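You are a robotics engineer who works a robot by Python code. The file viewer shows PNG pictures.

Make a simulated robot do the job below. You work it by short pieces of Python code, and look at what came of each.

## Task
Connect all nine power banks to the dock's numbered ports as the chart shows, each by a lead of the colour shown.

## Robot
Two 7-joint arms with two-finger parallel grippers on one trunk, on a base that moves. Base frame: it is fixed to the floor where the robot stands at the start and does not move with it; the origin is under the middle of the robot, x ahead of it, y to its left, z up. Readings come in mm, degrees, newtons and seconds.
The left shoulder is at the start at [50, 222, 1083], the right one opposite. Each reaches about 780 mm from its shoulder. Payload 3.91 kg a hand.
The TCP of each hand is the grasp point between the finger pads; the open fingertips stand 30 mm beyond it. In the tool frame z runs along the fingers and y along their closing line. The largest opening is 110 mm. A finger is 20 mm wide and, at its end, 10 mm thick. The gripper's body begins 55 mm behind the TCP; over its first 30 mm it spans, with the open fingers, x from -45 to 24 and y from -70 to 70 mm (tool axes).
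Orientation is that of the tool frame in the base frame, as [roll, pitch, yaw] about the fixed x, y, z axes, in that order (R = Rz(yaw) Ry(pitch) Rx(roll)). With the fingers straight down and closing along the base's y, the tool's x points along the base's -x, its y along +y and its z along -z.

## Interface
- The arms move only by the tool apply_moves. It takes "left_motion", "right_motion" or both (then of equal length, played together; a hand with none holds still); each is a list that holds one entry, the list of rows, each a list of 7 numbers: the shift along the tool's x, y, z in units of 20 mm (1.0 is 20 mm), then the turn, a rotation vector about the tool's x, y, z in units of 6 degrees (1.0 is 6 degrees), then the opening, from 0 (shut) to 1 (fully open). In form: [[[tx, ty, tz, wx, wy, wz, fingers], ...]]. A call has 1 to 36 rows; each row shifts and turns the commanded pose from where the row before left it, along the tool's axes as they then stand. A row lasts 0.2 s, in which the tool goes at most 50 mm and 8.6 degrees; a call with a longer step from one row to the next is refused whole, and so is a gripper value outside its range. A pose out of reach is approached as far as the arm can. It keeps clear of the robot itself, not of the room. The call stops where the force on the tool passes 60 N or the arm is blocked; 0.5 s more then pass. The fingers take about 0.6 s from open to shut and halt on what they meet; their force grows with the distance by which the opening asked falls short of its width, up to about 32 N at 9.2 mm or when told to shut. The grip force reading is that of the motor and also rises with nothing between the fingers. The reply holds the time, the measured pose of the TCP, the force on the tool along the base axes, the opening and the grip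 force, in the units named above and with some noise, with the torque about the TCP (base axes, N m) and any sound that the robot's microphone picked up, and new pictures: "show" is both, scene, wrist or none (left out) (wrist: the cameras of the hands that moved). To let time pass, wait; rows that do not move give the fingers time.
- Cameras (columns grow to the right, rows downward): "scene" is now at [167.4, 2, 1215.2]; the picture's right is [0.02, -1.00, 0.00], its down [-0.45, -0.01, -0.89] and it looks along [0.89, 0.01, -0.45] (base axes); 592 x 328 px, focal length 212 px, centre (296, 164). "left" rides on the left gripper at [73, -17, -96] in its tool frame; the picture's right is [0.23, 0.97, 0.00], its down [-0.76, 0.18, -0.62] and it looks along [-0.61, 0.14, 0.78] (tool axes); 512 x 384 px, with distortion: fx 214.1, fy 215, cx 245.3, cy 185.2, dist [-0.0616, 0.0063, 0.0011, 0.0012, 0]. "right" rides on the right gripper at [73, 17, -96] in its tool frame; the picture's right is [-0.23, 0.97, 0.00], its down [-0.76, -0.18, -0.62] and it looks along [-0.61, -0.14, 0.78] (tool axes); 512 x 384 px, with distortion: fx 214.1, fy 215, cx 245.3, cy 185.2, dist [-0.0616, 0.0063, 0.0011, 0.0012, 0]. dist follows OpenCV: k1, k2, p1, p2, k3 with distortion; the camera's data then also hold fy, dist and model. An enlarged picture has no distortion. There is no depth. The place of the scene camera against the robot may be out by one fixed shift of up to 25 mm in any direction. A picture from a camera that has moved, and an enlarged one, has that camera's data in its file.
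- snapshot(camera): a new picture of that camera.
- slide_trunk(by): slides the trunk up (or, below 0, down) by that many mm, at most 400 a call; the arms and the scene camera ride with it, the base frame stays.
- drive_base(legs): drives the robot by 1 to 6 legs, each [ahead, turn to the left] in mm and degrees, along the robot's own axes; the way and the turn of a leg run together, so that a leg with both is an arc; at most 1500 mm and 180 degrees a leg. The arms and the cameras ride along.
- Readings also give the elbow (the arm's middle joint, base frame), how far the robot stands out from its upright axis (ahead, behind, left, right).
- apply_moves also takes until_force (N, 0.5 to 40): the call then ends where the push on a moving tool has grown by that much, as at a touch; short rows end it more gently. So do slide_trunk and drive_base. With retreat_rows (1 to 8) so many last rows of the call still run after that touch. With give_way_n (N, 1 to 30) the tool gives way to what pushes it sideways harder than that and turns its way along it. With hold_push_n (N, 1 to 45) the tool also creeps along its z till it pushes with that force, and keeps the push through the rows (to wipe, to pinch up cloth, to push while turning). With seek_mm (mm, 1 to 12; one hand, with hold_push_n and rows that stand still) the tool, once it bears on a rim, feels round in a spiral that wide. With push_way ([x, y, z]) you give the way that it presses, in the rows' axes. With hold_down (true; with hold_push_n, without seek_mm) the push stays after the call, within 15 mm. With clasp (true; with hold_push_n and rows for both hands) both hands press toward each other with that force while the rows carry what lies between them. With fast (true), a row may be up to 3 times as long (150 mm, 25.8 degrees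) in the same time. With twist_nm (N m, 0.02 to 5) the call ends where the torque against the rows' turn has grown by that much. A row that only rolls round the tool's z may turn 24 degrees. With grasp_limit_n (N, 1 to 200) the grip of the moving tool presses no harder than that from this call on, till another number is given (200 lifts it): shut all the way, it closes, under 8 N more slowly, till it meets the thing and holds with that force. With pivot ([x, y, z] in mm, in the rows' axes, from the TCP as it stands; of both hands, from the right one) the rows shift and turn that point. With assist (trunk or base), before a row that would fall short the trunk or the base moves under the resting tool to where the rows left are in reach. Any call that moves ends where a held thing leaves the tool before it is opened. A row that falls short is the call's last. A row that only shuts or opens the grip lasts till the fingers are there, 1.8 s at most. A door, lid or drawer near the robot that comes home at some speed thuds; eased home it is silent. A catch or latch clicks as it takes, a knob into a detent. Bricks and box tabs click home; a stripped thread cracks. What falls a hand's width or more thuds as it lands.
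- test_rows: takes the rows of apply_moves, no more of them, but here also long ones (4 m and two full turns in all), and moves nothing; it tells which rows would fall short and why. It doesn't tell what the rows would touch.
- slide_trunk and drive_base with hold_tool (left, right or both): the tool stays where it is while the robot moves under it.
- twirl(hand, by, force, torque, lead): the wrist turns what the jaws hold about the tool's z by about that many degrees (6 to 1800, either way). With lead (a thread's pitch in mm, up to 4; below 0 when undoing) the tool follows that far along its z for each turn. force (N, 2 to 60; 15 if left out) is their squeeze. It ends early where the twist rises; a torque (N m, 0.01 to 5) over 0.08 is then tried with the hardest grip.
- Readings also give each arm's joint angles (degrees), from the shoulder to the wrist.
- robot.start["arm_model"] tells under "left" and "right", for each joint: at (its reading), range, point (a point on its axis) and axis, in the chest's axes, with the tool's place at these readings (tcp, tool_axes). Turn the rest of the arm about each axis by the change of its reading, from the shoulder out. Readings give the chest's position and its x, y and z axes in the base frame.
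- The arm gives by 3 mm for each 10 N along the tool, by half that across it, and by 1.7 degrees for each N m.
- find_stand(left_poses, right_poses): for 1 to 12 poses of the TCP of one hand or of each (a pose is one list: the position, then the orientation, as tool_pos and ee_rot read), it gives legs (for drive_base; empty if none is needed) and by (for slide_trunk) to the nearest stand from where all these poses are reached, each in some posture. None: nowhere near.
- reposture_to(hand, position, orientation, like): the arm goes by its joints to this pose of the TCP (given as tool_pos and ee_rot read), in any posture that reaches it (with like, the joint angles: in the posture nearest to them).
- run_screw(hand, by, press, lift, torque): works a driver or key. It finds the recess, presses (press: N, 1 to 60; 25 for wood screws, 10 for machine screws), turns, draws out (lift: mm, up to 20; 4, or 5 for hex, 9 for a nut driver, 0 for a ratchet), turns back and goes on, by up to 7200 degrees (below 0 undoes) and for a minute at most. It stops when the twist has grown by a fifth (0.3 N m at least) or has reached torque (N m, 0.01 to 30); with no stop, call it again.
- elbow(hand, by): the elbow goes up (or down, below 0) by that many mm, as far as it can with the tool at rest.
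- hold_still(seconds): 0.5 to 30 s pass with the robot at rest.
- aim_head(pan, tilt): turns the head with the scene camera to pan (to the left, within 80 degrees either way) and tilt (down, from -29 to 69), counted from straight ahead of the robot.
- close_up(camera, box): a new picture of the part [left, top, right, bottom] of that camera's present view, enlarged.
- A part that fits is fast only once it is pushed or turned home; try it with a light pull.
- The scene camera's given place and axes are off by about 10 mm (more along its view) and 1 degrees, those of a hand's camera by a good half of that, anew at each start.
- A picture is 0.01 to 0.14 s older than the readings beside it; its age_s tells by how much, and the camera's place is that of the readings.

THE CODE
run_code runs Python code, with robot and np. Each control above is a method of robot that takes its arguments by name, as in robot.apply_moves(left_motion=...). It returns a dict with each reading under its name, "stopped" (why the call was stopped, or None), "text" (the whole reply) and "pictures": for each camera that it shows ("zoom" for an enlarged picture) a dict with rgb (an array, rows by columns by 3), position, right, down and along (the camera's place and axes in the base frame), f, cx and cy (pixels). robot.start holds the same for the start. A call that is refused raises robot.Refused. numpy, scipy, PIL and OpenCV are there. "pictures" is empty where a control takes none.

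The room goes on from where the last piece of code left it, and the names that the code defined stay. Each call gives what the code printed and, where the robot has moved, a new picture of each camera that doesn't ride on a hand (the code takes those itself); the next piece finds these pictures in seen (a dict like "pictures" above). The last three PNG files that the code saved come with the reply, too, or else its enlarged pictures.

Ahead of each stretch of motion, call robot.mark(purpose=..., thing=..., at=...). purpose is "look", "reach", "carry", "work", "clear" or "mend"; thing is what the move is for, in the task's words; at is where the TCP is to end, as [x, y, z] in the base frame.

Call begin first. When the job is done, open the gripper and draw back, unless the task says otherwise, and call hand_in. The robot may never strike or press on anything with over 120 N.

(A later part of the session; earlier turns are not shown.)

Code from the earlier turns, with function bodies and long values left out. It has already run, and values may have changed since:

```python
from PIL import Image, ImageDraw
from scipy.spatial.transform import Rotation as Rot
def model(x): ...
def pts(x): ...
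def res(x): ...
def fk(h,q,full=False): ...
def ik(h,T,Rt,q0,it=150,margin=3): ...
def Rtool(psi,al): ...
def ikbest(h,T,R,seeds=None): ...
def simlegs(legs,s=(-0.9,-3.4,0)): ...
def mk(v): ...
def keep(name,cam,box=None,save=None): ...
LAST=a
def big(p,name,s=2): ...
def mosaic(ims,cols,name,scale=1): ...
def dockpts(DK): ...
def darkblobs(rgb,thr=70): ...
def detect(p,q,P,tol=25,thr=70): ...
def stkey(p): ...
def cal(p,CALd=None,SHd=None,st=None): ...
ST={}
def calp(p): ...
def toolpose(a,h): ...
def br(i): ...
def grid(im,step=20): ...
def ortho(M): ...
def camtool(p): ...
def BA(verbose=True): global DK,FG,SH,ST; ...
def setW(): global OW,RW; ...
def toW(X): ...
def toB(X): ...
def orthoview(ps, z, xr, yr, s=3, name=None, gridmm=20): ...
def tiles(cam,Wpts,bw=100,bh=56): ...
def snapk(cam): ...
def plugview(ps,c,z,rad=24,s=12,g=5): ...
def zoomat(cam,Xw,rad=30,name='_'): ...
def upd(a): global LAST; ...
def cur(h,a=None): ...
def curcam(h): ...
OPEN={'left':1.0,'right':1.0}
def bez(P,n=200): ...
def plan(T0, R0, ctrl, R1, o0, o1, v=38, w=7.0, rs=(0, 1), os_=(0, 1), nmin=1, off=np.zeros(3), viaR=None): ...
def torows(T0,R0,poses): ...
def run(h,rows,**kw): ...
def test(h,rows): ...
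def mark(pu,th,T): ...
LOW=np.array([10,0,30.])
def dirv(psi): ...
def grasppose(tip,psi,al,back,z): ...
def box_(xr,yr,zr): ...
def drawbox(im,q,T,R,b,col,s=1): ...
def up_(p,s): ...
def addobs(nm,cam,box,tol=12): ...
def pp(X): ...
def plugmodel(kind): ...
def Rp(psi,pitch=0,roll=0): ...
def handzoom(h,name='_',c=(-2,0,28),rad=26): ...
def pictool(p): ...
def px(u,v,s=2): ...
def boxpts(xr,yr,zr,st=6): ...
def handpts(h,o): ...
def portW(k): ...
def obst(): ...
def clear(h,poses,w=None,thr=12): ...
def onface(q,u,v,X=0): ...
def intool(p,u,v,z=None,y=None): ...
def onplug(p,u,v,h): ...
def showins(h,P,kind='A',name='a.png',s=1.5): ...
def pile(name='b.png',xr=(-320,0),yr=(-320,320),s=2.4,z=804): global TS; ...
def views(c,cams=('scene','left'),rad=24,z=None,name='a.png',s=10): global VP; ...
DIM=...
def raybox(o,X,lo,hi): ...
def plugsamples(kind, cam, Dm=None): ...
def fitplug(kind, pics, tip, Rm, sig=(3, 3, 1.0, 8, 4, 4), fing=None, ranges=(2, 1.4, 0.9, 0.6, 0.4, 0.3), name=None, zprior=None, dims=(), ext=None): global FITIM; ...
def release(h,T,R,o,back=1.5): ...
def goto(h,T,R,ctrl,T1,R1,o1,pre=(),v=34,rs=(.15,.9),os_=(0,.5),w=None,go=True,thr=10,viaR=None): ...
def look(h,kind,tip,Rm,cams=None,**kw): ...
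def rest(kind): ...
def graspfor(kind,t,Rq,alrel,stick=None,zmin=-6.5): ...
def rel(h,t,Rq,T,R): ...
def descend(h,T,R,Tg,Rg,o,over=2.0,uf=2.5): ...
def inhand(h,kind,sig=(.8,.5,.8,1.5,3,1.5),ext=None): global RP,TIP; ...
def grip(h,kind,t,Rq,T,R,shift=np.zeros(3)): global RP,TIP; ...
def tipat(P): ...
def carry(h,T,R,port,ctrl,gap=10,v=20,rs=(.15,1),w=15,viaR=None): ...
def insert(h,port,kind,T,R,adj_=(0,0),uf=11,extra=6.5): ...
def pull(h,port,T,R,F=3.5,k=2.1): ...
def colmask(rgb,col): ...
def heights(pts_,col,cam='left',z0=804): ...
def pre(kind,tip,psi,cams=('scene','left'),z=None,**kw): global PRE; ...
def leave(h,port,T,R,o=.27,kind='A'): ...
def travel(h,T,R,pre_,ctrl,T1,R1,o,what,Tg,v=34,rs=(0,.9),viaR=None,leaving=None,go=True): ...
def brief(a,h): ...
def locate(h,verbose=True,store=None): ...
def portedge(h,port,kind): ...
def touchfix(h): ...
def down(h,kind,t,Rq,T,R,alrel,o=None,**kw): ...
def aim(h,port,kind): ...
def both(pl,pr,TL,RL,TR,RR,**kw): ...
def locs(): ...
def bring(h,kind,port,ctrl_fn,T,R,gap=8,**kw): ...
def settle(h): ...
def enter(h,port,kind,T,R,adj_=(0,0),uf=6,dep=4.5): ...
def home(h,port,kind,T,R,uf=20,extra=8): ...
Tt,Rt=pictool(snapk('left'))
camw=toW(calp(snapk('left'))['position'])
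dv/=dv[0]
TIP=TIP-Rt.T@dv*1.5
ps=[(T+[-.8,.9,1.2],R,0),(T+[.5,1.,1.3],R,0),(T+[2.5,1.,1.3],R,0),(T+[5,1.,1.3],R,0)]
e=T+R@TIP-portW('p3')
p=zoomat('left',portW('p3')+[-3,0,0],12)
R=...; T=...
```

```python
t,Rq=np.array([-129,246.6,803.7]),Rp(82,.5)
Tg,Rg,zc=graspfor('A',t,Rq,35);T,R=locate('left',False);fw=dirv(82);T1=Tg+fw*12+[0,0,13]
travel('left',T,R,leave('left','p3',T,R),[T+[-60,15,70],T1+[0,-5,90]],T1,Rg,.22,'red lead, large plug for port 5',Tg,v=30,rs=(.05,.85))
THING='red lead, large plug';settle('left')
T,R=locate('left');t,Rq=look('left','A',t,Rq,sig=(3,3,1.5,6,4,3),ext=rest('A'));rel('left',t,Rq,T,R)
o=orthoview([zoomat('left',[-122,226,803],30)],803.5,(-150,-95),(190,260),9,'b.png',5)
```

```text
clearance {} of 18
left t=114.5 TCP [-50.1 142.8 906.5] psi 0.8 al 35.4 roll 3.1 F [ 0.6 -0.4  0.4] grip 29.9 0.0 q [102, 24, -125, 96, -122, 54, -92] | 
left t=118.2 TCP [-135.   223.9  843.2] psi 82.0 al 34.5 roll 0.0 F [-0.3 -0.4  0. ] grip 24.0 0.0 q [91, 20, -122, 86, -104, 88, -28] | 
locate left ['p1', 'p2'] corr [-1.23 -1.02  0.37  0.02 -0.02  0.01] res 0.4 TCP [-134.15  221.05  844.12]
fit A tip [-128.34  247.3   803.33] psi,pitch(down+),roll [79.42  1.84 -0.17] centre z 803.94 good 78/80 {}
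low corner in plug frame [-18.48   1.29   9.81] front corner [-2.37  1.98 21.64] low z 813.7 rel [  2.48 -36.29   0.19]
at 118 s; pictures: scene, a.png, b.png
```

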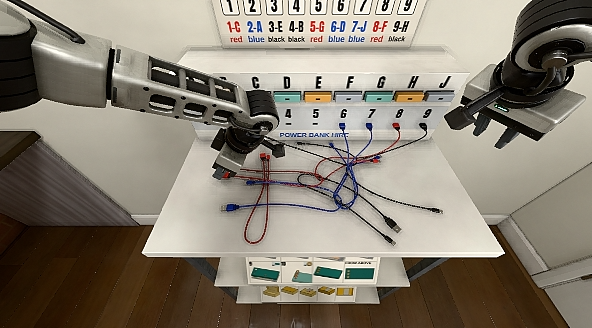

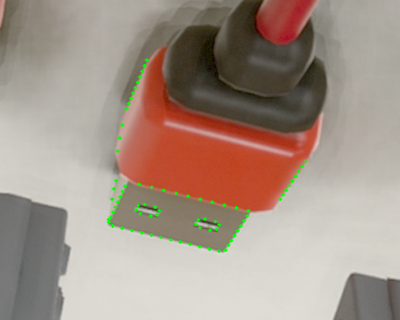

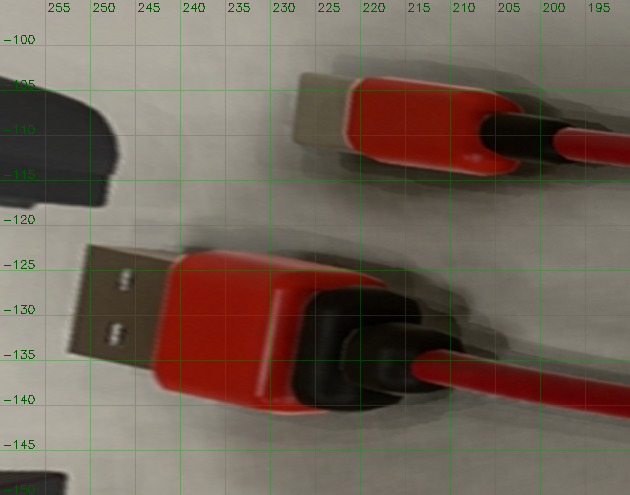

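```python
Tg,Rg,zc=graspfor('A',t,Rq,35);fw=dirv(79.4);lat=Rg[:,1]
a=descend('left',T,R,Tg+fw*11+lat*1.2,Rg,.2,over=2.6,uf=3)
T,R=locate('left',False);print('low',T+R@LOW);z=T[2]+.5
ps=[(np.r_[(Tg+fw*f+lat*l)[:2],z],Rg,.2) for f,l in((10.5,4),(6,6),(0,5),(0,4))]
a=run('left',torows(T,R,ps));settle('left')
T,R=locate('left');t,Rq=look('left','A',t+lat*2.5,Rq,sig=(3,3,1.5,6,4,3),ext=rest('A'));rel('left',t,Rq,T,R)
p=handzoom('left',c=(0,0,34),rad=32);Image.fromarray(br(up_(p,1))).save('b.png')
```

```text
left t=120.0 TCP [-134.7  221.8  833.1] psi 79.5 al 33.4 roll -0.2 F [ 0.1 -0.1 -0.3] grip 22.3 0.1 q [90, 20, -123, 87, -106, 86, -29] | stopped in row 6 (left hand): the force on the tool changed by as much
low [-133.47  227.01  802.5 ]
left t=121.0 TCP [-138.6  213.7  833.9] psi 79.7 al 33.3 roll -0.2 F [ 0.2 -0.6 -0.6] grip 22.3 0.0 q [90, 20, -122, 88, -106, 87, -28] | 
locate left ['p2'] corr [ 0.59 -0.47  0.74  0.01  0.01  0.01] res 0.0 TCP [-139.05  211.88  834.9 ]
fit A tip [-131.97  247.71  803.61] psi,pitch(down+),roll [81.25  2.13  0.31] centre z 804.32 good 78/79 {}
low corner in plug frame [-28.37   1.25  -0.34] front corner [-12.09   0.81  11.26] low z 804.3 rel [ -1.55 -35.45  -0.39]
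at 121 s; pictures: scene, a.png, b.png
```

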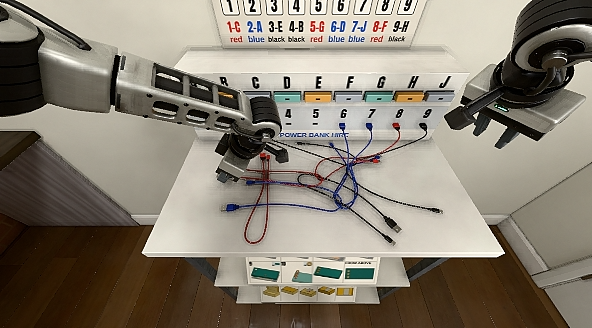

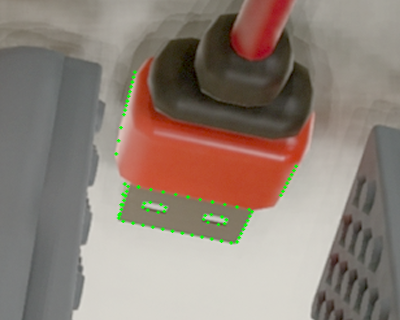

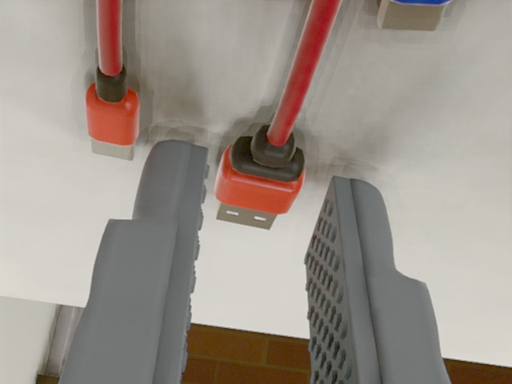

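```python
Tg,Rg,zc=graspfor('A',t,Rq,35);d=Tg-T;print(d)
ps=[(T+[d[0],d[1],-z],Rg,.2) for z in(1,2.3,3.4,4.4,5.4,6.4)]
a=run('left',torows(T,R,ps),until_force=3.5);settle('left')
T,R=locate('left');t,Rq=look('left','A',t,Rq,sig=(3,3,1.5,6,4,3),ext=rest('A'));rel('left',t,Rq,T,R)
```

```text
[ 1.33 -1.55 -3.97]
left t=122.7 TCP [-138.4  210.7  829.7] psi 81.1 al 32.7 roll 0.3 F [ 0.1 -0.6  0.3] grip 22.4 0.0 q [90, 19, -122, 86, -105, 87, -28] | stopped in row 6 (left hand): the force on the tool changed by as much
locate left ['p2'] corr [ 0.44 -0.49  0.58  0.01  0.01  0.01] res 0.0 TCP [-138.25  209.24  831.51]
fit A tip [-131.81  247.35  803.44] psi,pitch(down+),roll [81.09  2.2   0.12] centre z 804.17 good 78/78 {}
low corner in plug frame [-30.69   0.59  -3.75] front corner [-14.3    0.56   7.72] low z 800.9 rel [ -0.09 -35.     0.16]
at 123 s; pictures: scene, a.png
```

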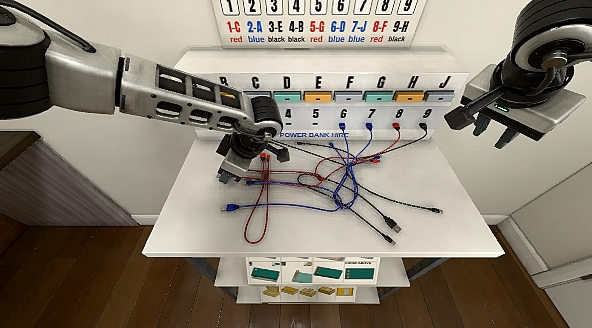

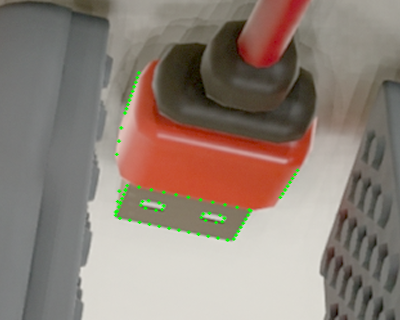

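```python
def bring(h,kind,port,ctrl_fn,T,R,gap=8,**kw):
    P=portW(port);t0=T+R@TIP;i1=FITIM[0]
    mark('carry',THING+' to '+port.replace('p','port '),tipat(P+[-gap,0,0])[0])
    if carry(h,T,R,port,ctrl_fn(t0,P),gap=gap,**kw) is None: return T,R
    settle(h);T,R=aim(h,port,kind);mosaic([i1,np.array(Image.open('a.png'))[:,:400],np.array(Image.open('a.png'))[:,400:]],3,'a.png');return T,R
T,R=grip('left','A',t,Rq,T,R)
T,R=bring('left','A','p5',lambda t0,P:[t0+[5,0,70],np.array([-70,170,915.]),P+[-55,10,35]],T,R,rs=(.05,.75),v=26,gap=7)
```

```text
left t=123.3 TCP [-137.9  210.9  829.7] psi 81.0 al 32.6 roll 0.3 F [-0.5  0.5  0.1] grip 14.8 31.6 q [90, 19, -122, 86, -105, 87, -28] | 
fit A tip [-131.97  247.53  803.48] psi,pitch(down+),roll [80.96  1.76 -0.03] centre z 804.06 good 37/37 {}
low corner in plug frame [-30.71  -0.11  -3.56] front corner [-14.24  -0.13   7.78] low z 800.9 rel [ -0.08 -34.54   0.34]
clearance {('fing', 'table'): (9.0, 0)} of 20
left t=127.7 TCP [-47.1   1.  886.4] psi 0.4 al 34.5 roll 0.1 F [-1.4 -0.4  0.4] grip 14.8 31.9 q [94, 3, -118, 77, -118, 58, -89] | 
locate left ['p1', 'p2', 'p4'] corr [ 0.92  0.93  0.45 -0.   -0.02 -0.  ] res 0.6 TCP [-47.66   1.35 886.97]
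port offset y 0.14 z 0.28 (spread 0.04 0.04)
port offset y 0.00 z 0.00 (spread 0.04 0.04)
fit A tip [ -8.25   1.66 859.88] psi,pitch(down+),roll [-0.07 -0.44 -0.64] centre z 859.73 good 38/38 {}
low corner in plug frame [-30.74  -0.38  -3.36] front corner [-14.15  -0.39   7.81] low z 856.3 rel [ -0.03 -33.97   0.81]
tip [-8.25  1.66 -0.1 ] [-0.07 -0.44 -0.64]
at 128 s; pictures: scene, a.png
```

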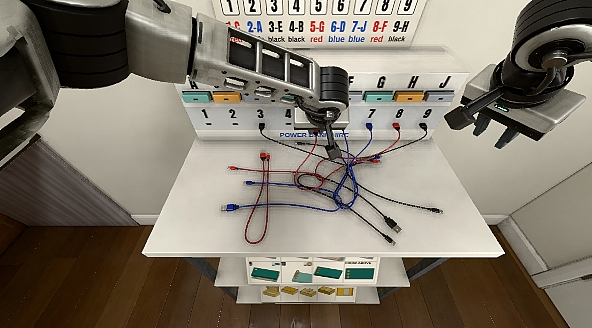

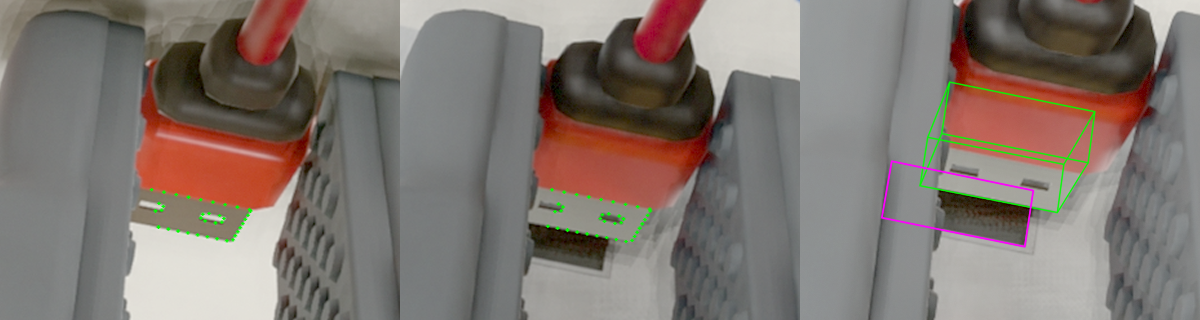

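```python
def plugin(h,port,kind,T,R,adj_=(0,0)):
    T,R,d=enter(h,port,kind,T,R,adj_,uf=7,dep=5 if kind=='A' else 3.5)
    if d>(2.6 if kind=='A' else 1.8):
        T,R,ok=home(h,port,kind,T,R,extra=7)
        if ok: T,R=pull(h,port,T,R,F=4.5);return T,R,True
    return T,R,False
T,R,ok=plugin('left','p5','A',T,R)
if ok: settle('scene');locs();o=pile()
```

```text
left t=129.2 TCP [-33.6  -0.8 886.6] psi 0.3 al 34.2 roll 0.7 F [-3.4  0.8  1.2] grip 14.8 31.7 q [93, 1, -118, 72, -116, 58, -94] | 
tip [ 4.84  0.21 -0.23]
left t=130.7 TCP [-26.2  -0.5 886.7] psi 0.1 al 33.3 roll 1.0 F [-13.5   2.5   0. ] grip 14.8 32.2 q [93, 0, -117, 69, -113, 57, -97] | 
    ['heard: snap']
tip [12.87 -0.03 -0.27] torque [0.06 0.33 0.  ]
left t=131.5 TCP [-25.5  -0.7 885.1] psi 0.2 al 34.4 roll 0.8 F [ 1.3 -1.7  0. ] grip 14.8 31.6 q [93, 1, -118, 70, -115, 57, -95] | 
moved [-0.46  0.25 -0.61] tip [12.88  0.07 -0.2 ]
scene corr [-0.06  0.1  -0.14 -0.01 -0.   -0.  ] 10
at 131 s; pictures: scene, a.png, b.png
```

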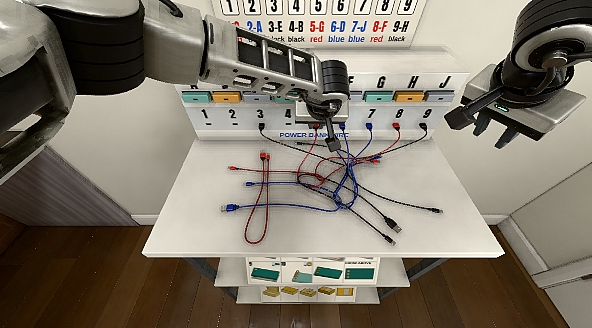

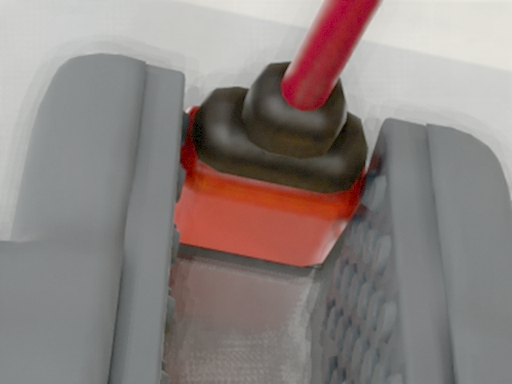

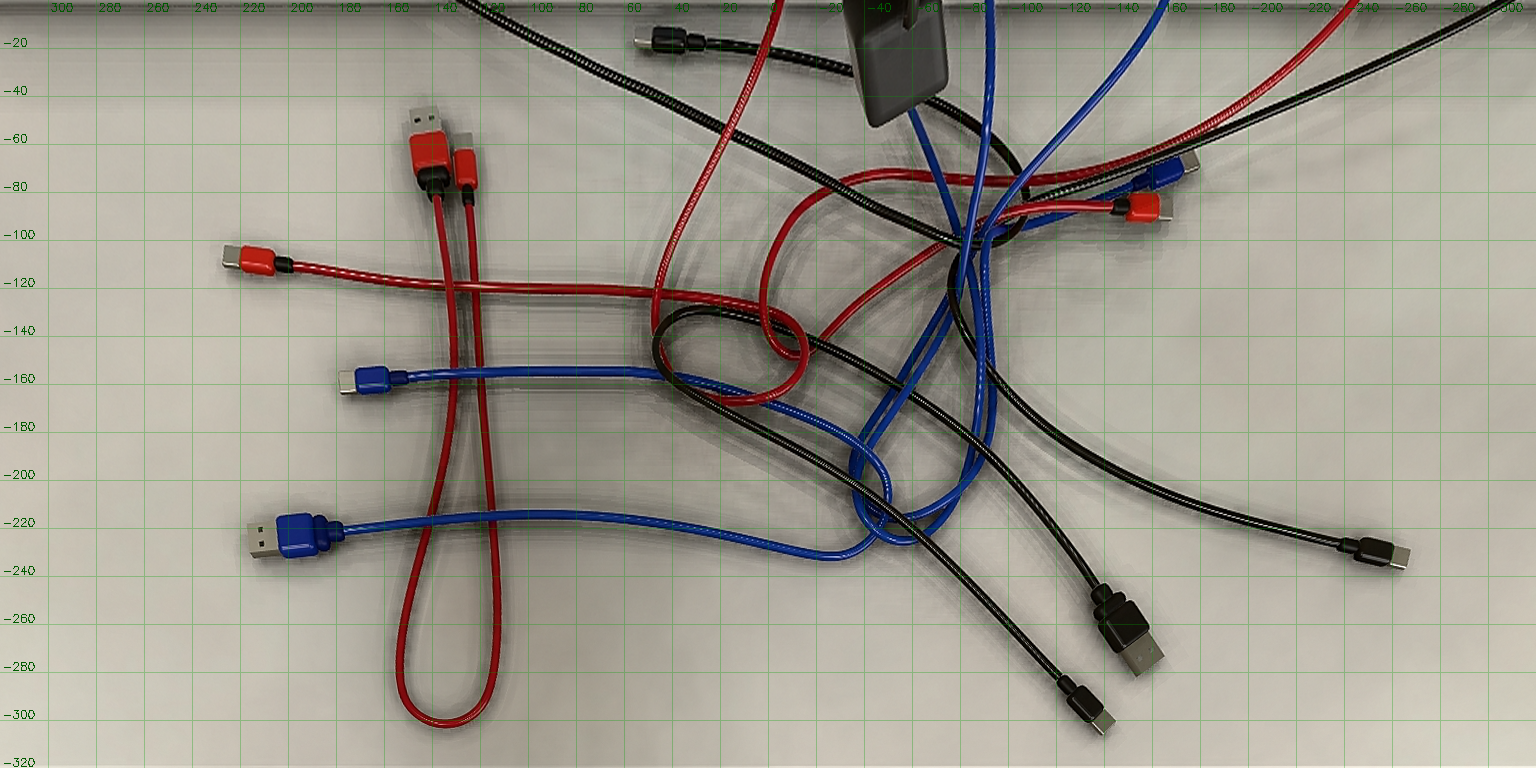

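```python
t,Rq=pre('A',(-45.5,144),7,cams=('scene',),z=802.3,sig=(3,3,1,6,6,1));i0=FITIM[0]
views([(-65,137)],cams=('scene',),rad=32,s=9,z=804,name='b.png')
keep('_','scene',[235,105,335,175],'c.png');
```

```text
fit A tip [-46.29 143.39 803.23] psi,pitch(down+),roll [9.19 2.18 0.32] centre z 803.95 good 82/83 {}
at 131 s; pictures: a.png, b.png, c.png
```

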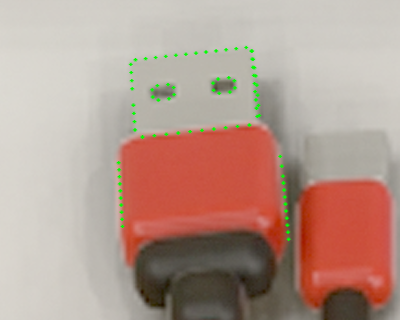

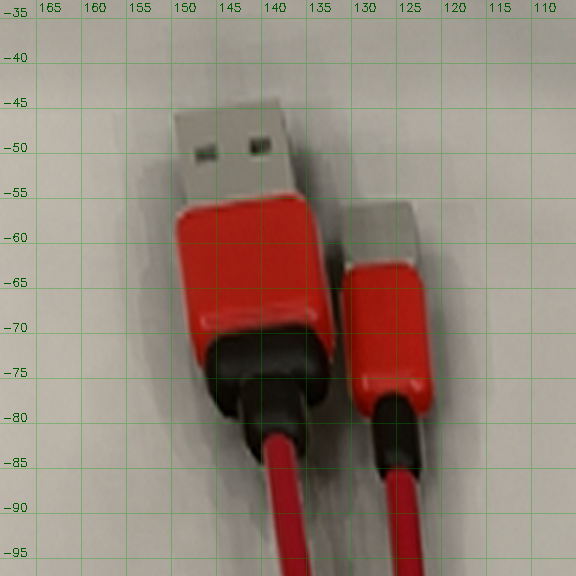

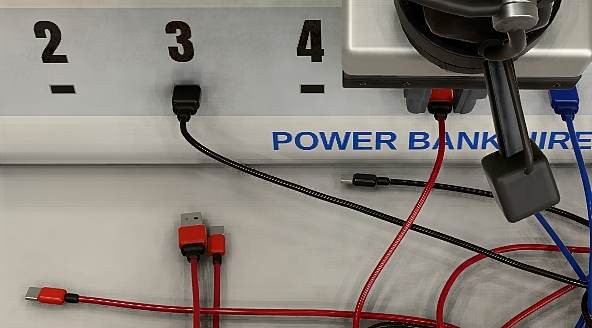

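```python
Rg=Rtool(9,35);Tp=np.array([-53,147.,800.9])-Rg@LOW;T1=Tp+[-7,0,11]
T,R=locate('left',False)
travel('left',T,R,leave('left','p5',T,R),[T+[-75,30,75],T1+[-70,-5,75],T1+[-25,0,22]],T1,Rg,.24,'red lead, large plug for port 1',Tp,v=30,rs=(.05,.85))
settle('left');T,R=locate('left');t,Rq=look('left','A',t,Rq,sig=(3,3,1.5,6,4,3),ext=rest('A'));rel('left',t,Rq,T,R)
o=orthoview([zoomat('left',[-62,137,803],30)],803.5,(-90,-35),(110,175),9,'b.png',5)
```

```text
clearance {} of 11
left t=133.0 TCP [-53.1   5.7 913.5] psi 0.5 al 34.5 roll 0.7 F [-0.5 -0.2 -0.8] grip 29.8 0.0 q [98, 4, -118, 81, -115, 60, -90] | 
left t=135.3 TCP [-69.1 145.8 843.5] psi 9.1 al 34.8 roll -0.2 F [-0.7  0.8 -0.3] grip 26.7 0.0 q [94, 23, -126, 95, -131, 56, -76] | 
locate left ['p1', 'p4'] corr [ 1.98  0.    0.34 -0.    0.02  0.01] res 0.1 TCP [-69.61 145.98 845.07]
fit A tip [-46.16 143.86 803.1 ] psi,pitch(down+),roll [9.73 3.38 0.65] centre z 804.22 good 71/72 {}
low corner in plug frame [-14.49   5.96  10.72] front corner [ 1.22  5.92 23.1 ] low z 814.7 rel [ -0.13 -38.21  -1.01]
at 135 s; pictures: scene, a.png, b.png
```

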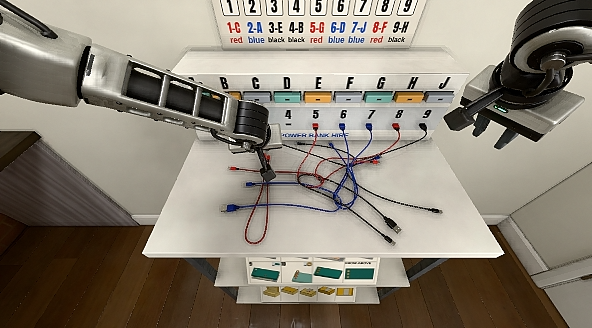

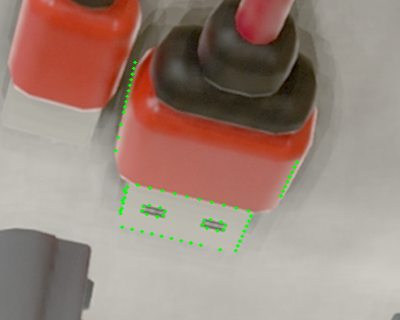

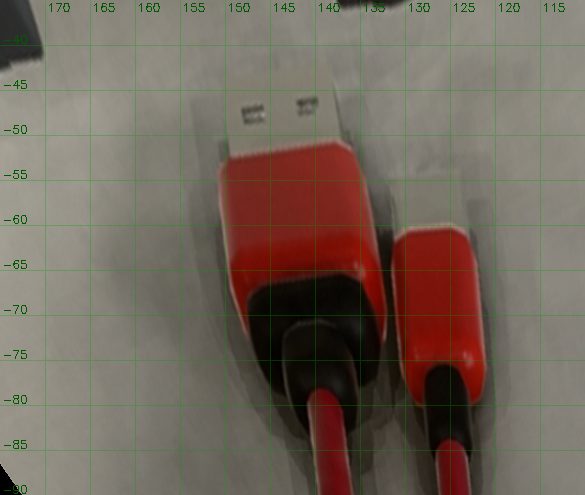

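```python
Tp=np.array([-53,146.5,802.])-Rg@LOW
mark('work','red lead, large plug slid clear of its neighbour',Tp+[-4,30,0])
ps=[(Tp+d,Rg,.24) for d in np.array([[-4,0,10],[0,0,6],[0,0,1.5],[0,1,0],[0,7,0],[-.5,15,0],[-2,23,0],[-4,30,0]])]
a=run('left',torows(T,R,ps))
R2_=Rtool(16,33);T2=np.array([-79,160,813.])-R2_@LOW
mark('reach','red lead, large plug for port 1',T2+[0,0,-12])
ps2=plan(ps[-1][0],Rg,[ps[-1][0]+[0,-3,14],T2],R2_,.24,.22,v=9)
a=run('left',torows(ps[-1][0],Rg,ps2));settle('left')
T,R=locate('left');o=orthoview([zoomat('left',[-62,150,803],40)],803.5,(-95,-30),(110,190),8,'b.png',5)
```

```text
left t=137.2 TCP [-66.  174.4 831.1] psi 8.9 al 35.1 roll 0.0 F [ 0.6 -3.6  4.1] grip 26.5 0.0 q [93, 27, -127, 95, -134, 54, -78] | 
left t=138.8 TCP [-86.1 161.  839.7] psi 16.2 al 33.2 roll 0.1 F [ 0.4 -0.8  0.2] grip 24.6 0.1 q [93, 25, -124, 98, -130, 62, -72] | 
locate left ['p2'] corr [-0.4   1.26 -0.15 -0.02 -0.01  0.  ] res 0.1 TCP [-86.33 159.91 842.47]
at 139 s; pictures: scene, b.png
```

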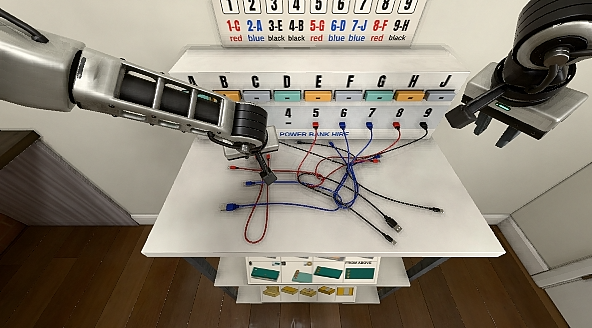

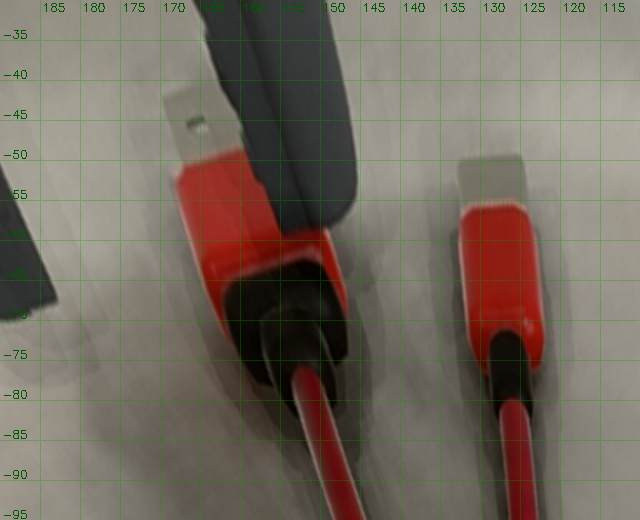

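```python
ZL=800.8
def touchfix(h):
    p0=snapk(h);T,R=pictool(p0);dz={'right':800.45,'left':800.9}[h]-(T+R@LOW)[2];Rc=np.stack([p0['right'],p0['down'],p0['along']],1)
    ST[stkey(p0)]=ST.get(stkey(p0),np.zeros(6))+np.r_[Rc.T@[0,0,dz*.7],0,0,0];print('touch off by %.2f'%dz);return pictool(p0)
def down(h,kind,t,Rq,T,R,alrel,o=None,bias=0,**kw):
    Tg,Rg,zc=graspfor(kind,t,Rq,alrel,**kw);print('zc',zc)
    a=descend(h,T,R,Tg+Rg[:,1]*bias,Rg,o or OPEN[h],over=3.6,uf=3.5);settle(h);T,R=locate(h,False)
    if a['stopped'] and abs((T+R@LOW)[2]-800.7)<1.8: T,R=touchfix(h)
    t,Rq=look(h,kind,t+Rg[:,1]*0,Rq,sig=(2,2,1,3,3,3),ext=rest(kind));rel(h,t,Rq,T,R);return T,R,t,Rq
t,Rq=look('left','A',np.array([-43.5,163,803.1]),Rp(18,3),sig=(3,3,1,6,3,2),ext=rest('A'));rel('left',t,Rq,T,R)
```

```text
fit A tip [-44.2  162.68 803.27] psi,pitch(down+),roll [17.97  2.15  0.  ] centre z 803.99 good 27/27 {}
low corner in plug frame [-33.16  10.15   7.38] front corner [-16.86   9.68  18.96] low z 811.9 rel [ -1.67 -35.37   0.1 ]
at 139 s; pictures: a.png
```

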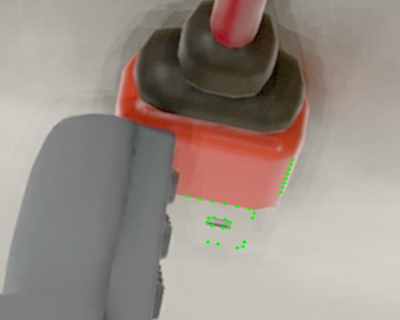

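```python
def descend(h,T,R,Tg,Rg,o,over=3.6,uf=3.5):
    hz=T[2]-Tg[2];d=np.linalg.norm((T-Tg)[:2]);c=[Tg+[0,0,hz]]*(3 if d>3 else 1)
    ps=plan(T,R,c+[Tg+[0,0,1.5]],Rg,OPEN[h],o,v=4.8,w=2.5,rs=(0,.7),os_=(0,.6))+[(Tg+[0,0,-z],Rg,o) for z in(0,over/3,over*2/3,over)]
    return run(h,torows(T,R,ps),until_force=uf)
T,R,t,Rq=down('left','A',t,Rq,T,R,35,o=.19,bias=.7)
p=handzoom('left',c=(0,0,34),rad=32);Image.fromarray(br(up_(p,1))).save('b.png')
```

```text
zc -3.5947737907567574
left t=140.3 TCP [-82.3 151.1 838.4] psi 17.0 al 32.7 roll 0.2 F [ 0.3 -0.1  1.4] grip 21.4 0.0 q [93, 23, -124, 95, -128, 62, -72] | stopped in row 5 (left hand): the force on the tool changed by as much
fit A tip [-43.76 164.72 802.66] psi,pitch(down+),roll [19.03  6.59  3.15] centre z 804.84 good 16/19 {}
low corner in plug frame [-33.72  -1.18   3.35] front corner [-18.27  -1.07  16.05] low z 809.8 rel [  0.42 -39.42  -3.42]
at 140 s; pictures: scene, a.png, b.png
```

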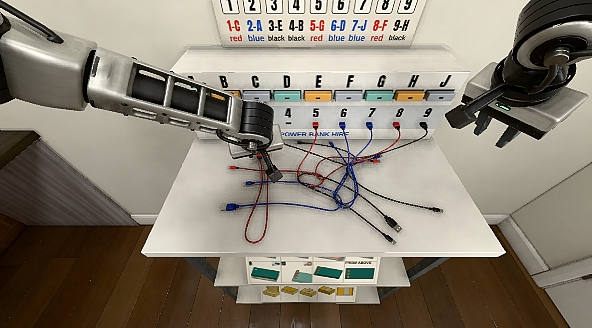

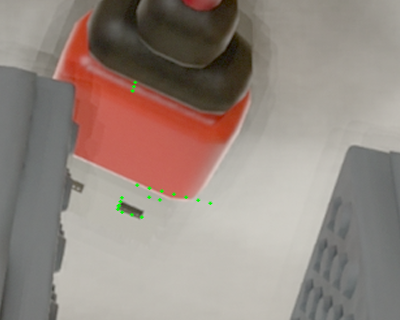

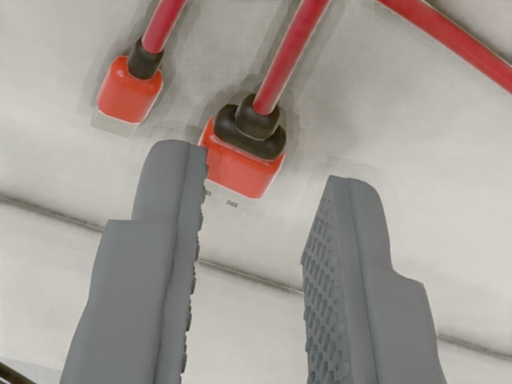

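```python
o=orthoview([zoomat('left',[-62,145,803],34)],804,(-95,-30),(110,180),9,'b.png',5)
t,Rq=look('left','A',np.array([-43.,156,803.2]),Rp(14,3),sig=(3,3,1,6,3,2),ext=rest('A'));rel('left',t,Rq,T,R);print(T+R@[10,-10.7,30],T+R@[10,-20.7,30])
```

```text
fit A tip [-42.71 157.02 802.97] psi,pitch(down+),roll [16.75  4.69  1.25] centre z 804.52 good 20/25 {}
low corner in plug frame [-32.27   5.1    4.08] front corner [-16.4    5.45  16.25] low z 809.8 rel [  1.26 -37.46  -1.24]
[-71.45 142.42 809.73] [-68.49 132.87 809.67]
at 140 s; pictures: b.png, a.png
```

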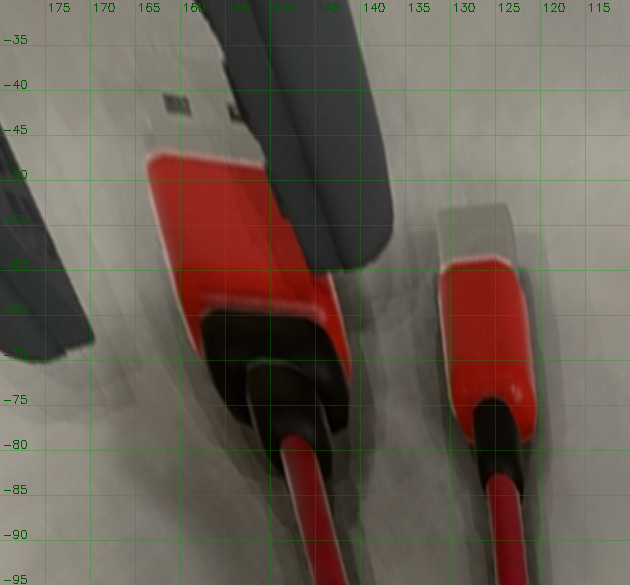

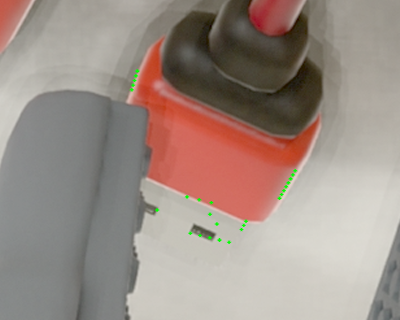

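```python
Rg=Rtool(15,33);T1=np.array([-56.5,152.,814.5])-Rg@LOW
mark('mend','red lead, large plug for port 1',T1+[-14,4,-13])
a=run('left',torows(T,R,plan(T,R,[T+[0,0,8],T1],Rg,.19,.23,v=8)));settle('left')
T,R=locate('left');t,Rq=look('left','A',np.array([-43.,156.5,803.2]),Rp(15,3),sig=(3,3,1,6,3,2),ext=rest('A'));rel('left',t,Rq,T,R)
o=orthoview([zoomat('left',[-62,145,803],34)],804,(-95,-30),(110,180),9,'b.png',5)
```

```text
left t=141.6 TCP [-63.  150.7 843.8] psi 15.2 al 33.0 roll -0.3 F [-0.   0.1  0.6] grip 25.6 0.4 q [93, 23, -123, 92, -127, 60, -77] | 
locate left ['p1', 'p4'] corr [ 0.5  -1.   -0.96 -0.01  0.02  0.07] res 0.5 TCP [-64.19 150.14 845.03]
fit A tip [-42.58 154.55 802.38] psi,pitch(down+),roll [13.31  5.88  0.45] centre z 804.32 good 38/42 {}
low corner in plug frame [-15.33   0.93  10.5 ] front corner [ 0.26  1.63 23.01] low z 814.4 rel [  2.57 -38.71  -1.08]
at 142 s; pictures: scene, a.png, b.png
```

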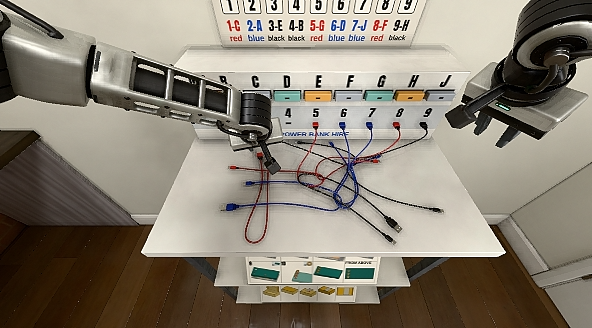

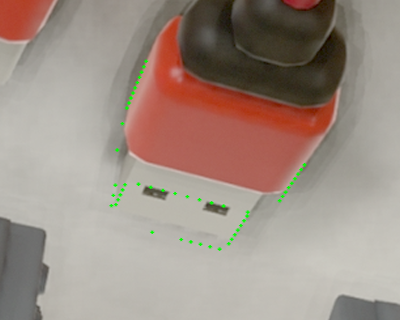

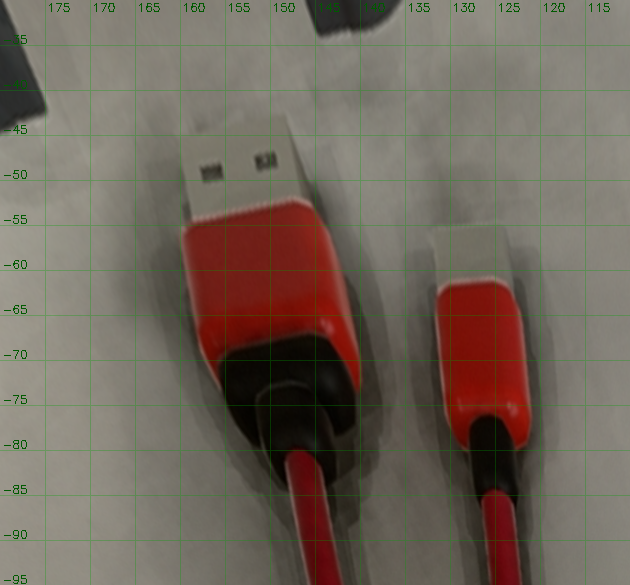

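```python
import io,contextlib,re
def look(h,kind,tip,Rm,cams=None,multi=(0,),**kw):
    c=np.array(tip)+Rm@[-DIM[kind]['ml'],0,0];pics=[zoomat(cm,c,20 if cm==h else 26) for cm in(cams or[h])];best=None
    for m in multi:
        m=np.r_[m,0,0][:3] if np.isscalar(m) else np.r_[m,0][:3];f=io.StringIO()
        with contextlib.redirect_stdout(f): r_=fitplug(kind,pics,np.array(tip)+Rp(Rot.from_matrix(Rm).as_euler('ZYX',degrees=True)[0])@m,Rm,fing=(h,LAST[h+'_grip_width']),**kw)
        g=int(re.search(r'good (\d+)',f.getvalue()).group(1))
        if best is None or g>best[0]: best=(g,r_,f.getvalue(),FITIM)
    print(best[2],end='');globals()['FITIM']=best[3];mosaic(best[3],len(best[3]),'a.png');return best[1]
MS=[(a_,b_) for a_ in(0,-3,3) for b_ in(0,-2,2)]
t,Rq=look('left','A',np.array([-46.,153.5,803.2]),Rp(13,3),multi=MS,sig=(3,3,1,6,3,2),ext=rest('A'));i0=FITIM[0]
Tg,Rg,zc=graspfor('A',t,Rq,35);fw=dirv(13);lat=Rg[:,1];w=.2
a=descend('left',T,R,Tg+fw*20+lat*1.5,Rg,w);settle('left');T,R=locate('left',False);print('low',T+R@LOW);z=T[2]+1.2
ps=[(np.r_[(Tg+fw*f+lat*l)[:2],z],Rg,w) for f,l in((15,3),(14,9),(13,15),(7,16),(0,16),(-.5,13.5))]
if (T+R@LOW)[2]<802.5:
    a=run('left',torows(T,R,ps));settle('left')
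    T,R=locate('left');t,Rq=look('left','A',t+lat*13,Rp(19,3),multi=MS,sig=(3,3,1.5,6,4,3),ext=rest('A'));rel('left',t,Rq,T,R)
p=handzoom('left',c=(0,0,34),rad=32);mosaic([i0,FITIM[0],br(up_(p,1))],3,'a.png')
```

```text
fit A tip [-46.67 153.29 803.5 ] psi,pitch(down+),roll [11.97  2.69 -0.47] centre z 804.39 good 77/81 {}
left t=143.7 TCP [-62.2 151.5 831.2] psi 12.2 al 32.3 roll -0.0 F [0.6 0.1 0.5] grip 22.8 0.1 q [91, 23, -124, 90, -128, 57, -80] | stopped in row 8 (left hand): the force on the tool changed by as much
low [-55.28 152.7  802.05]
left t=145.1 TCP [-86.7 159.9 831.3] psi 12.4 al 32.3 roll 0.0 F [ 0.3 -0.2  0.1] grip 22.8 0.1 q [92, 26, -124, 97, -131, 59, -76] | 
locate left [] corr [0. 0. 0. 0. 0. 0.] res 0.0 TCP [-86.22 159.47 831.48]
fit A tip [-51.57 167.66 802.11] psi,pitch(down+),roll [19.83  9.09 -0.73] centre z 805.11 good 27/28 {}
low corner in plug frame [-27.28   3.09  -5.67] front corner [-12.43   0.72   7.52] low z 800.8 rel [ -9.09 -41.26   2.46]
at 145 s; pictures: scene, a.png
```

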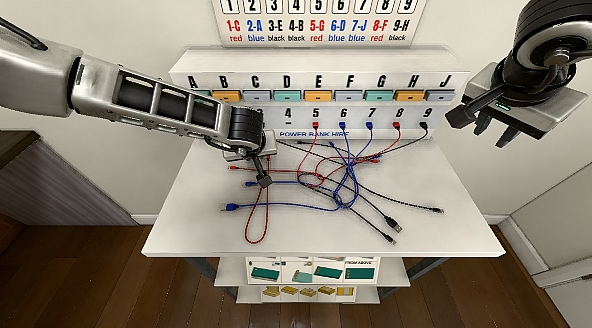

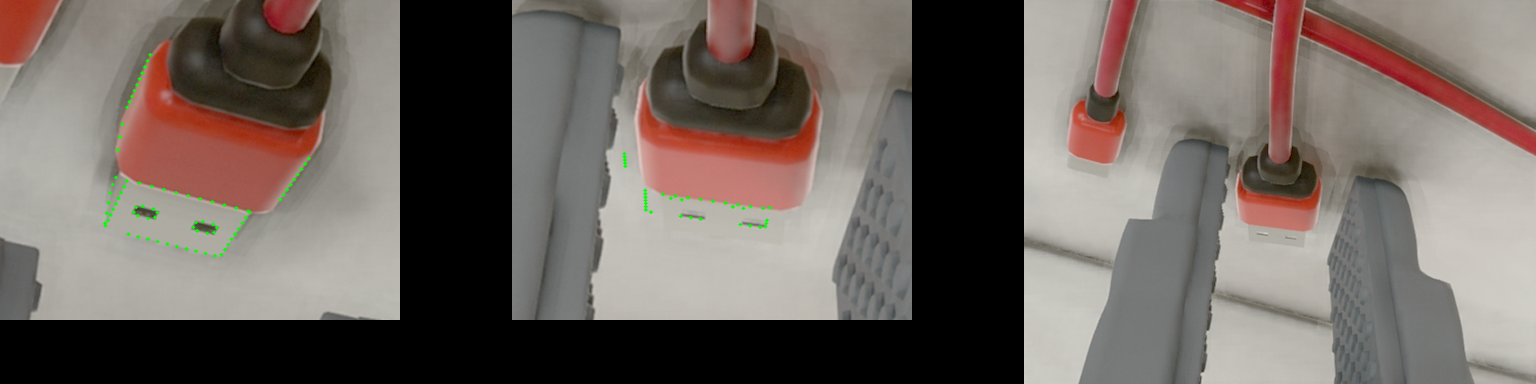

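```python
def seek(h,kind,tip,psis,pitch=3,**kw):
    best=None
    for ps_ in psis:
        f=io.StringIO()
        with contextlib.redirect_stdout(f): r_=look(h,kind,np.array(tip,float),Rp(ps_,pitch),multi=MS,**kw)
        g=int(re.search(r'good (\d+)',f.getvalue()).group(1))
        if best is None or g>best[0]: best=(g,r_,f.getvalue(),FITIM)
    print(best[2],end='');globals()['FITIM']=best[3];mosaic(best[3],len(best[3]),'a.png');return best[1]
o=orthoview([zoomat('left',[-62,160,803],26)],805.5,(-90,-35),(135,190),9,'b.png',5)
t,Rq=seek('left','A',[-50,170,803.2],(22,28),sig=(3,3,1,6,3,2),ext=rest('A'));rel('left',t,Rq,T,R)
```

```text
fit A tip [-49.9  170.32 802.82] psi,pitch(down+),roll [21.84  2.24 -0.52] centre z 803.56 good 58/64 {}
low corner in plug frame [-30.15   2.17  -3.19] front corner [-13.92  -0.73   8.13] low z 800.8 rel [-10.11 -34.48   0.99]
at 145 s; pictures: b.png, a.png
```

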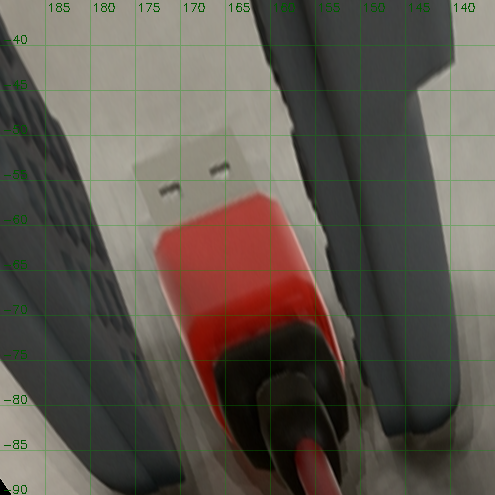

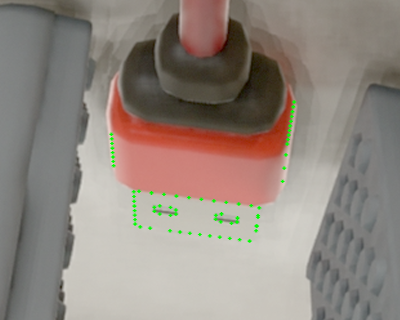

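```python
Tg,Rg,zc=graspfor('A',t,Rq,34.5);Tg[2]=T[2]+.2
a=run('left',torows(T,R,plan(T,R,[Tg],Rg,.2,.2,w=5.5,off=np.zeros(3))));T,R=locate('left',False)
t,Rq=look('left','A',t,Rq,sig=(2,2,1,3,3,2),ext=rest('A'));rel('left',t,Rq,T,R)
T,R=grip('left','A',t,Rq,T,R)
```

```text
left t=146.0 TCP [-85.3 155.1 831.5] psi 21.8 al 32.3 roll -0.1 F [ 0.1  0.8 -0.7] grip 22.8 0.1 q [91, 23, -122, 94, -128, 65, -69] | 
fit A tip [-49.21 169.87 803.32] psi,pitch(down+),roll [22.41  2.48  0.23] centre z 804.14 good 66/67 {}
low corner in plug frame [-30.5   -0.63  -2.09] front corner [-14.05  -0.76   9.3 ] low z 802.5 rel [ -0.45 -34.7   -0.41]
left t=146.8 TCP [-85.4 155.1 831.5] psi 21.8 al 32.3 roll -0.1 F [-0.2 -1.3 -0.5] grip 14.8 31.2 q [91, 23, -122, 94, -128, 65, -69] | 
fit A tip [-49.13 169.27 803.7 ] psi,pitch(down+),roll [21.2   2.3  -0.27] centre z 804.46 good 30/30 {}
low corner in plug frame [-30.47  -0.66  -2.39] front corner [-14.    -0.53   8.95] low z 802.5 rel [  0.44 -34.52   0.12]
at 147 s; pictures: scene, a.png
```

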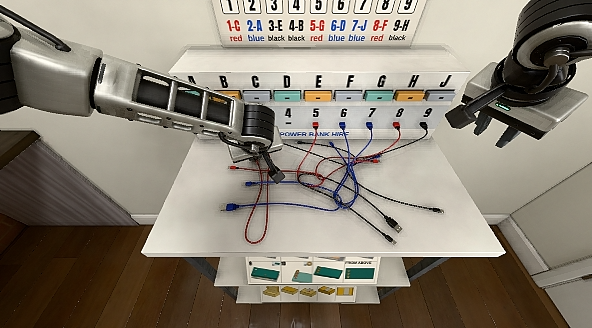

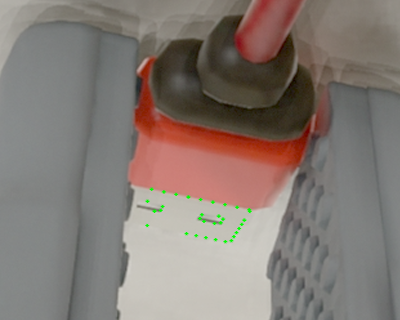

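```python
T,R=bring('left','A','p1',lambda t0,P:[t0+[-5,12,35],P+[-50,-25,3]],T,R,rs=(.2,1),v=22,gap=7)
```

```text
clearance {('fing', 'table'): (10.6, 0)} of 10
left t=149.2 TCP [-47.7 287.7 889. ] psi 0.4 al 34.8 roll 0.2 F [-0.3  0.4 -0.6] grip 14.7 32.4 q [100, 48, -125, 97, -123, 43, -111] | 
locate left ['p2'] corr [ 1.01 -1.05  0.18  0.01  0.01  0.01] res 0.1 TCP [-48.4  286.05 889.33]
port offset y -0.26 z 0.18 (spread 0.04 0.04)
port offset y 0.00 z 0.00 (spread 0.02 0.04)
fit A tip [ -9.15 287.39 861.46] psi,pitch(down+),roll [-1.   -0.69 -0.19] centre z 861.23 good 33/37 {}
low corner in plug frame [-30.35  -1.43  -2.29] front corner [-13.8   -1.11   8.92] low z 858.8 rel [  1.11 -34.12   0.5 ]
tip [-9.15 -0.17  1.48] [-1.   -0.69 -0.19]
at 149 s; pictures: scene, a.png
```

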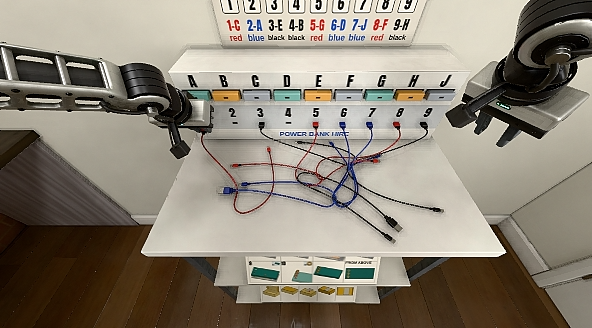

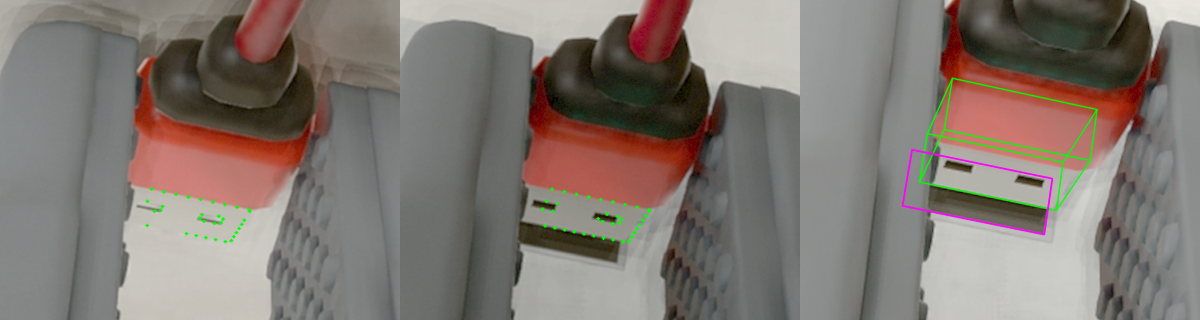

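```python
T,R,ok=plugin('left','p1','A',T,R)
if ok: settle('scene');locs();o=pile()
```

```text
left t=151.3 TCP [-36.  285.5 885.4] psi 1.6 al 33.2 roll 0.7 F [-0.8  1.   0. ] grip 14.7 31.5 q [100, 46, -124, 93, -119, 44, -113] | stopped in row 6 (left hand): the force on the tool changed by as much
tip [ 2.43 -0.43 -1.77]
at 151 s; pictures: scene, b.png
```

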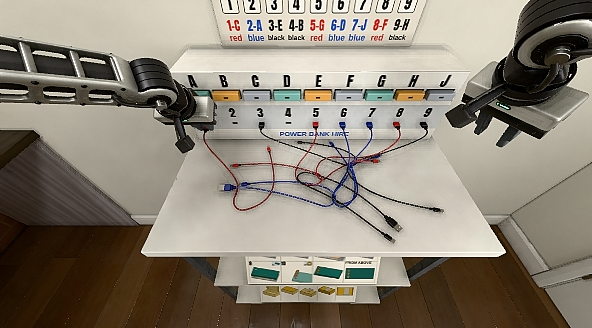

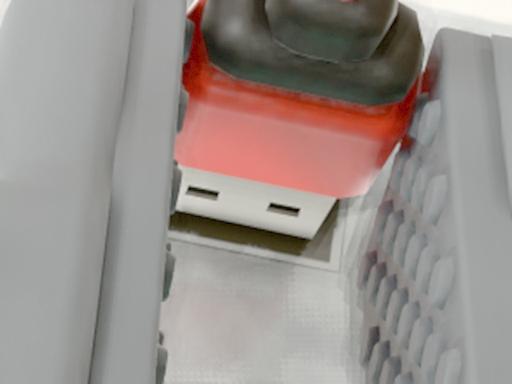

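```python
def rim(h,port,kind,T,R,dy,dz):
    global TIP
    P=portW(port);e=T+R@TIP-P;camw=toW(calp(snapk(h))['position']);dv=(T+R@TIP-camw);dv/=dv[0];TIP=TIP-R.T@dv*np.clip(e[0],-2,2)
    xs=(-.8,.5,2.5,5) if kind=='A' else(-.8,.5,2,3.8)
    a=run(h,torows(T,R,[(T+[x_,dy,dz],R,0) for x_ in xs]),until_force=7);settle(h)
    T,R=locate(h,False);e=T+R@TIP-P;print('tip',e)
    p=zoomat(h,P+[-3,0,0],12);Image.fromarray(br(up_(p,1))).save('b.png')
    if e[0]>(2.2 if kind=='A' else 1.6):
        T,R,ok=home(h,port,kind,T,R,extra=7)
        if ok: T,R=pull(h,port,T,R,F=4.5);return T,R,True
    return T,R,False
T,R,ok=rim('left','p1','A',T,R,1.1,1.2)
if ok: settle('scene');locs();o=pile()
```

```text
left t=152.4 TCP [-31.7 286.5 887.8] psi 1.5 al 33.7 roll 0.7 F [-4.3  0.6 -0.1] grip 14.7 31.7 q [99, 45, -124, 92, -119, 43, -114] | 
tip [4.74 0.26 0.06]
left t=153.9 TCP [-26.  287.3 887.9] psi 1.5 al 33.0 roll 0.7 F [-20.5  -0.1   5.1] grip 14.7 31.6 q [99, 44, -124, 89, -116, 43, -116] | 
    ['heard: snap']
tip [10.46  0.63  0.33] torque [ 0.04  0.31 -0.05]
left t=154.6 TCP [-24.7 285.5 886.8] psi 1.6 al 34.0 roll 0.7 F [ 0.9  0.1 -0.4] grip 14.7 32.5 q [99, 45, -124, 91, -119, 43, -114] | 
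moved [-0.1  -0.07 -0.88] tip [10.92  0.49  0.19]
scene corr [-0.2   0.16 -0.1  -0.    0.01  0.  ] 11
at 155 s; pictures: scene, a.png, b.png
```

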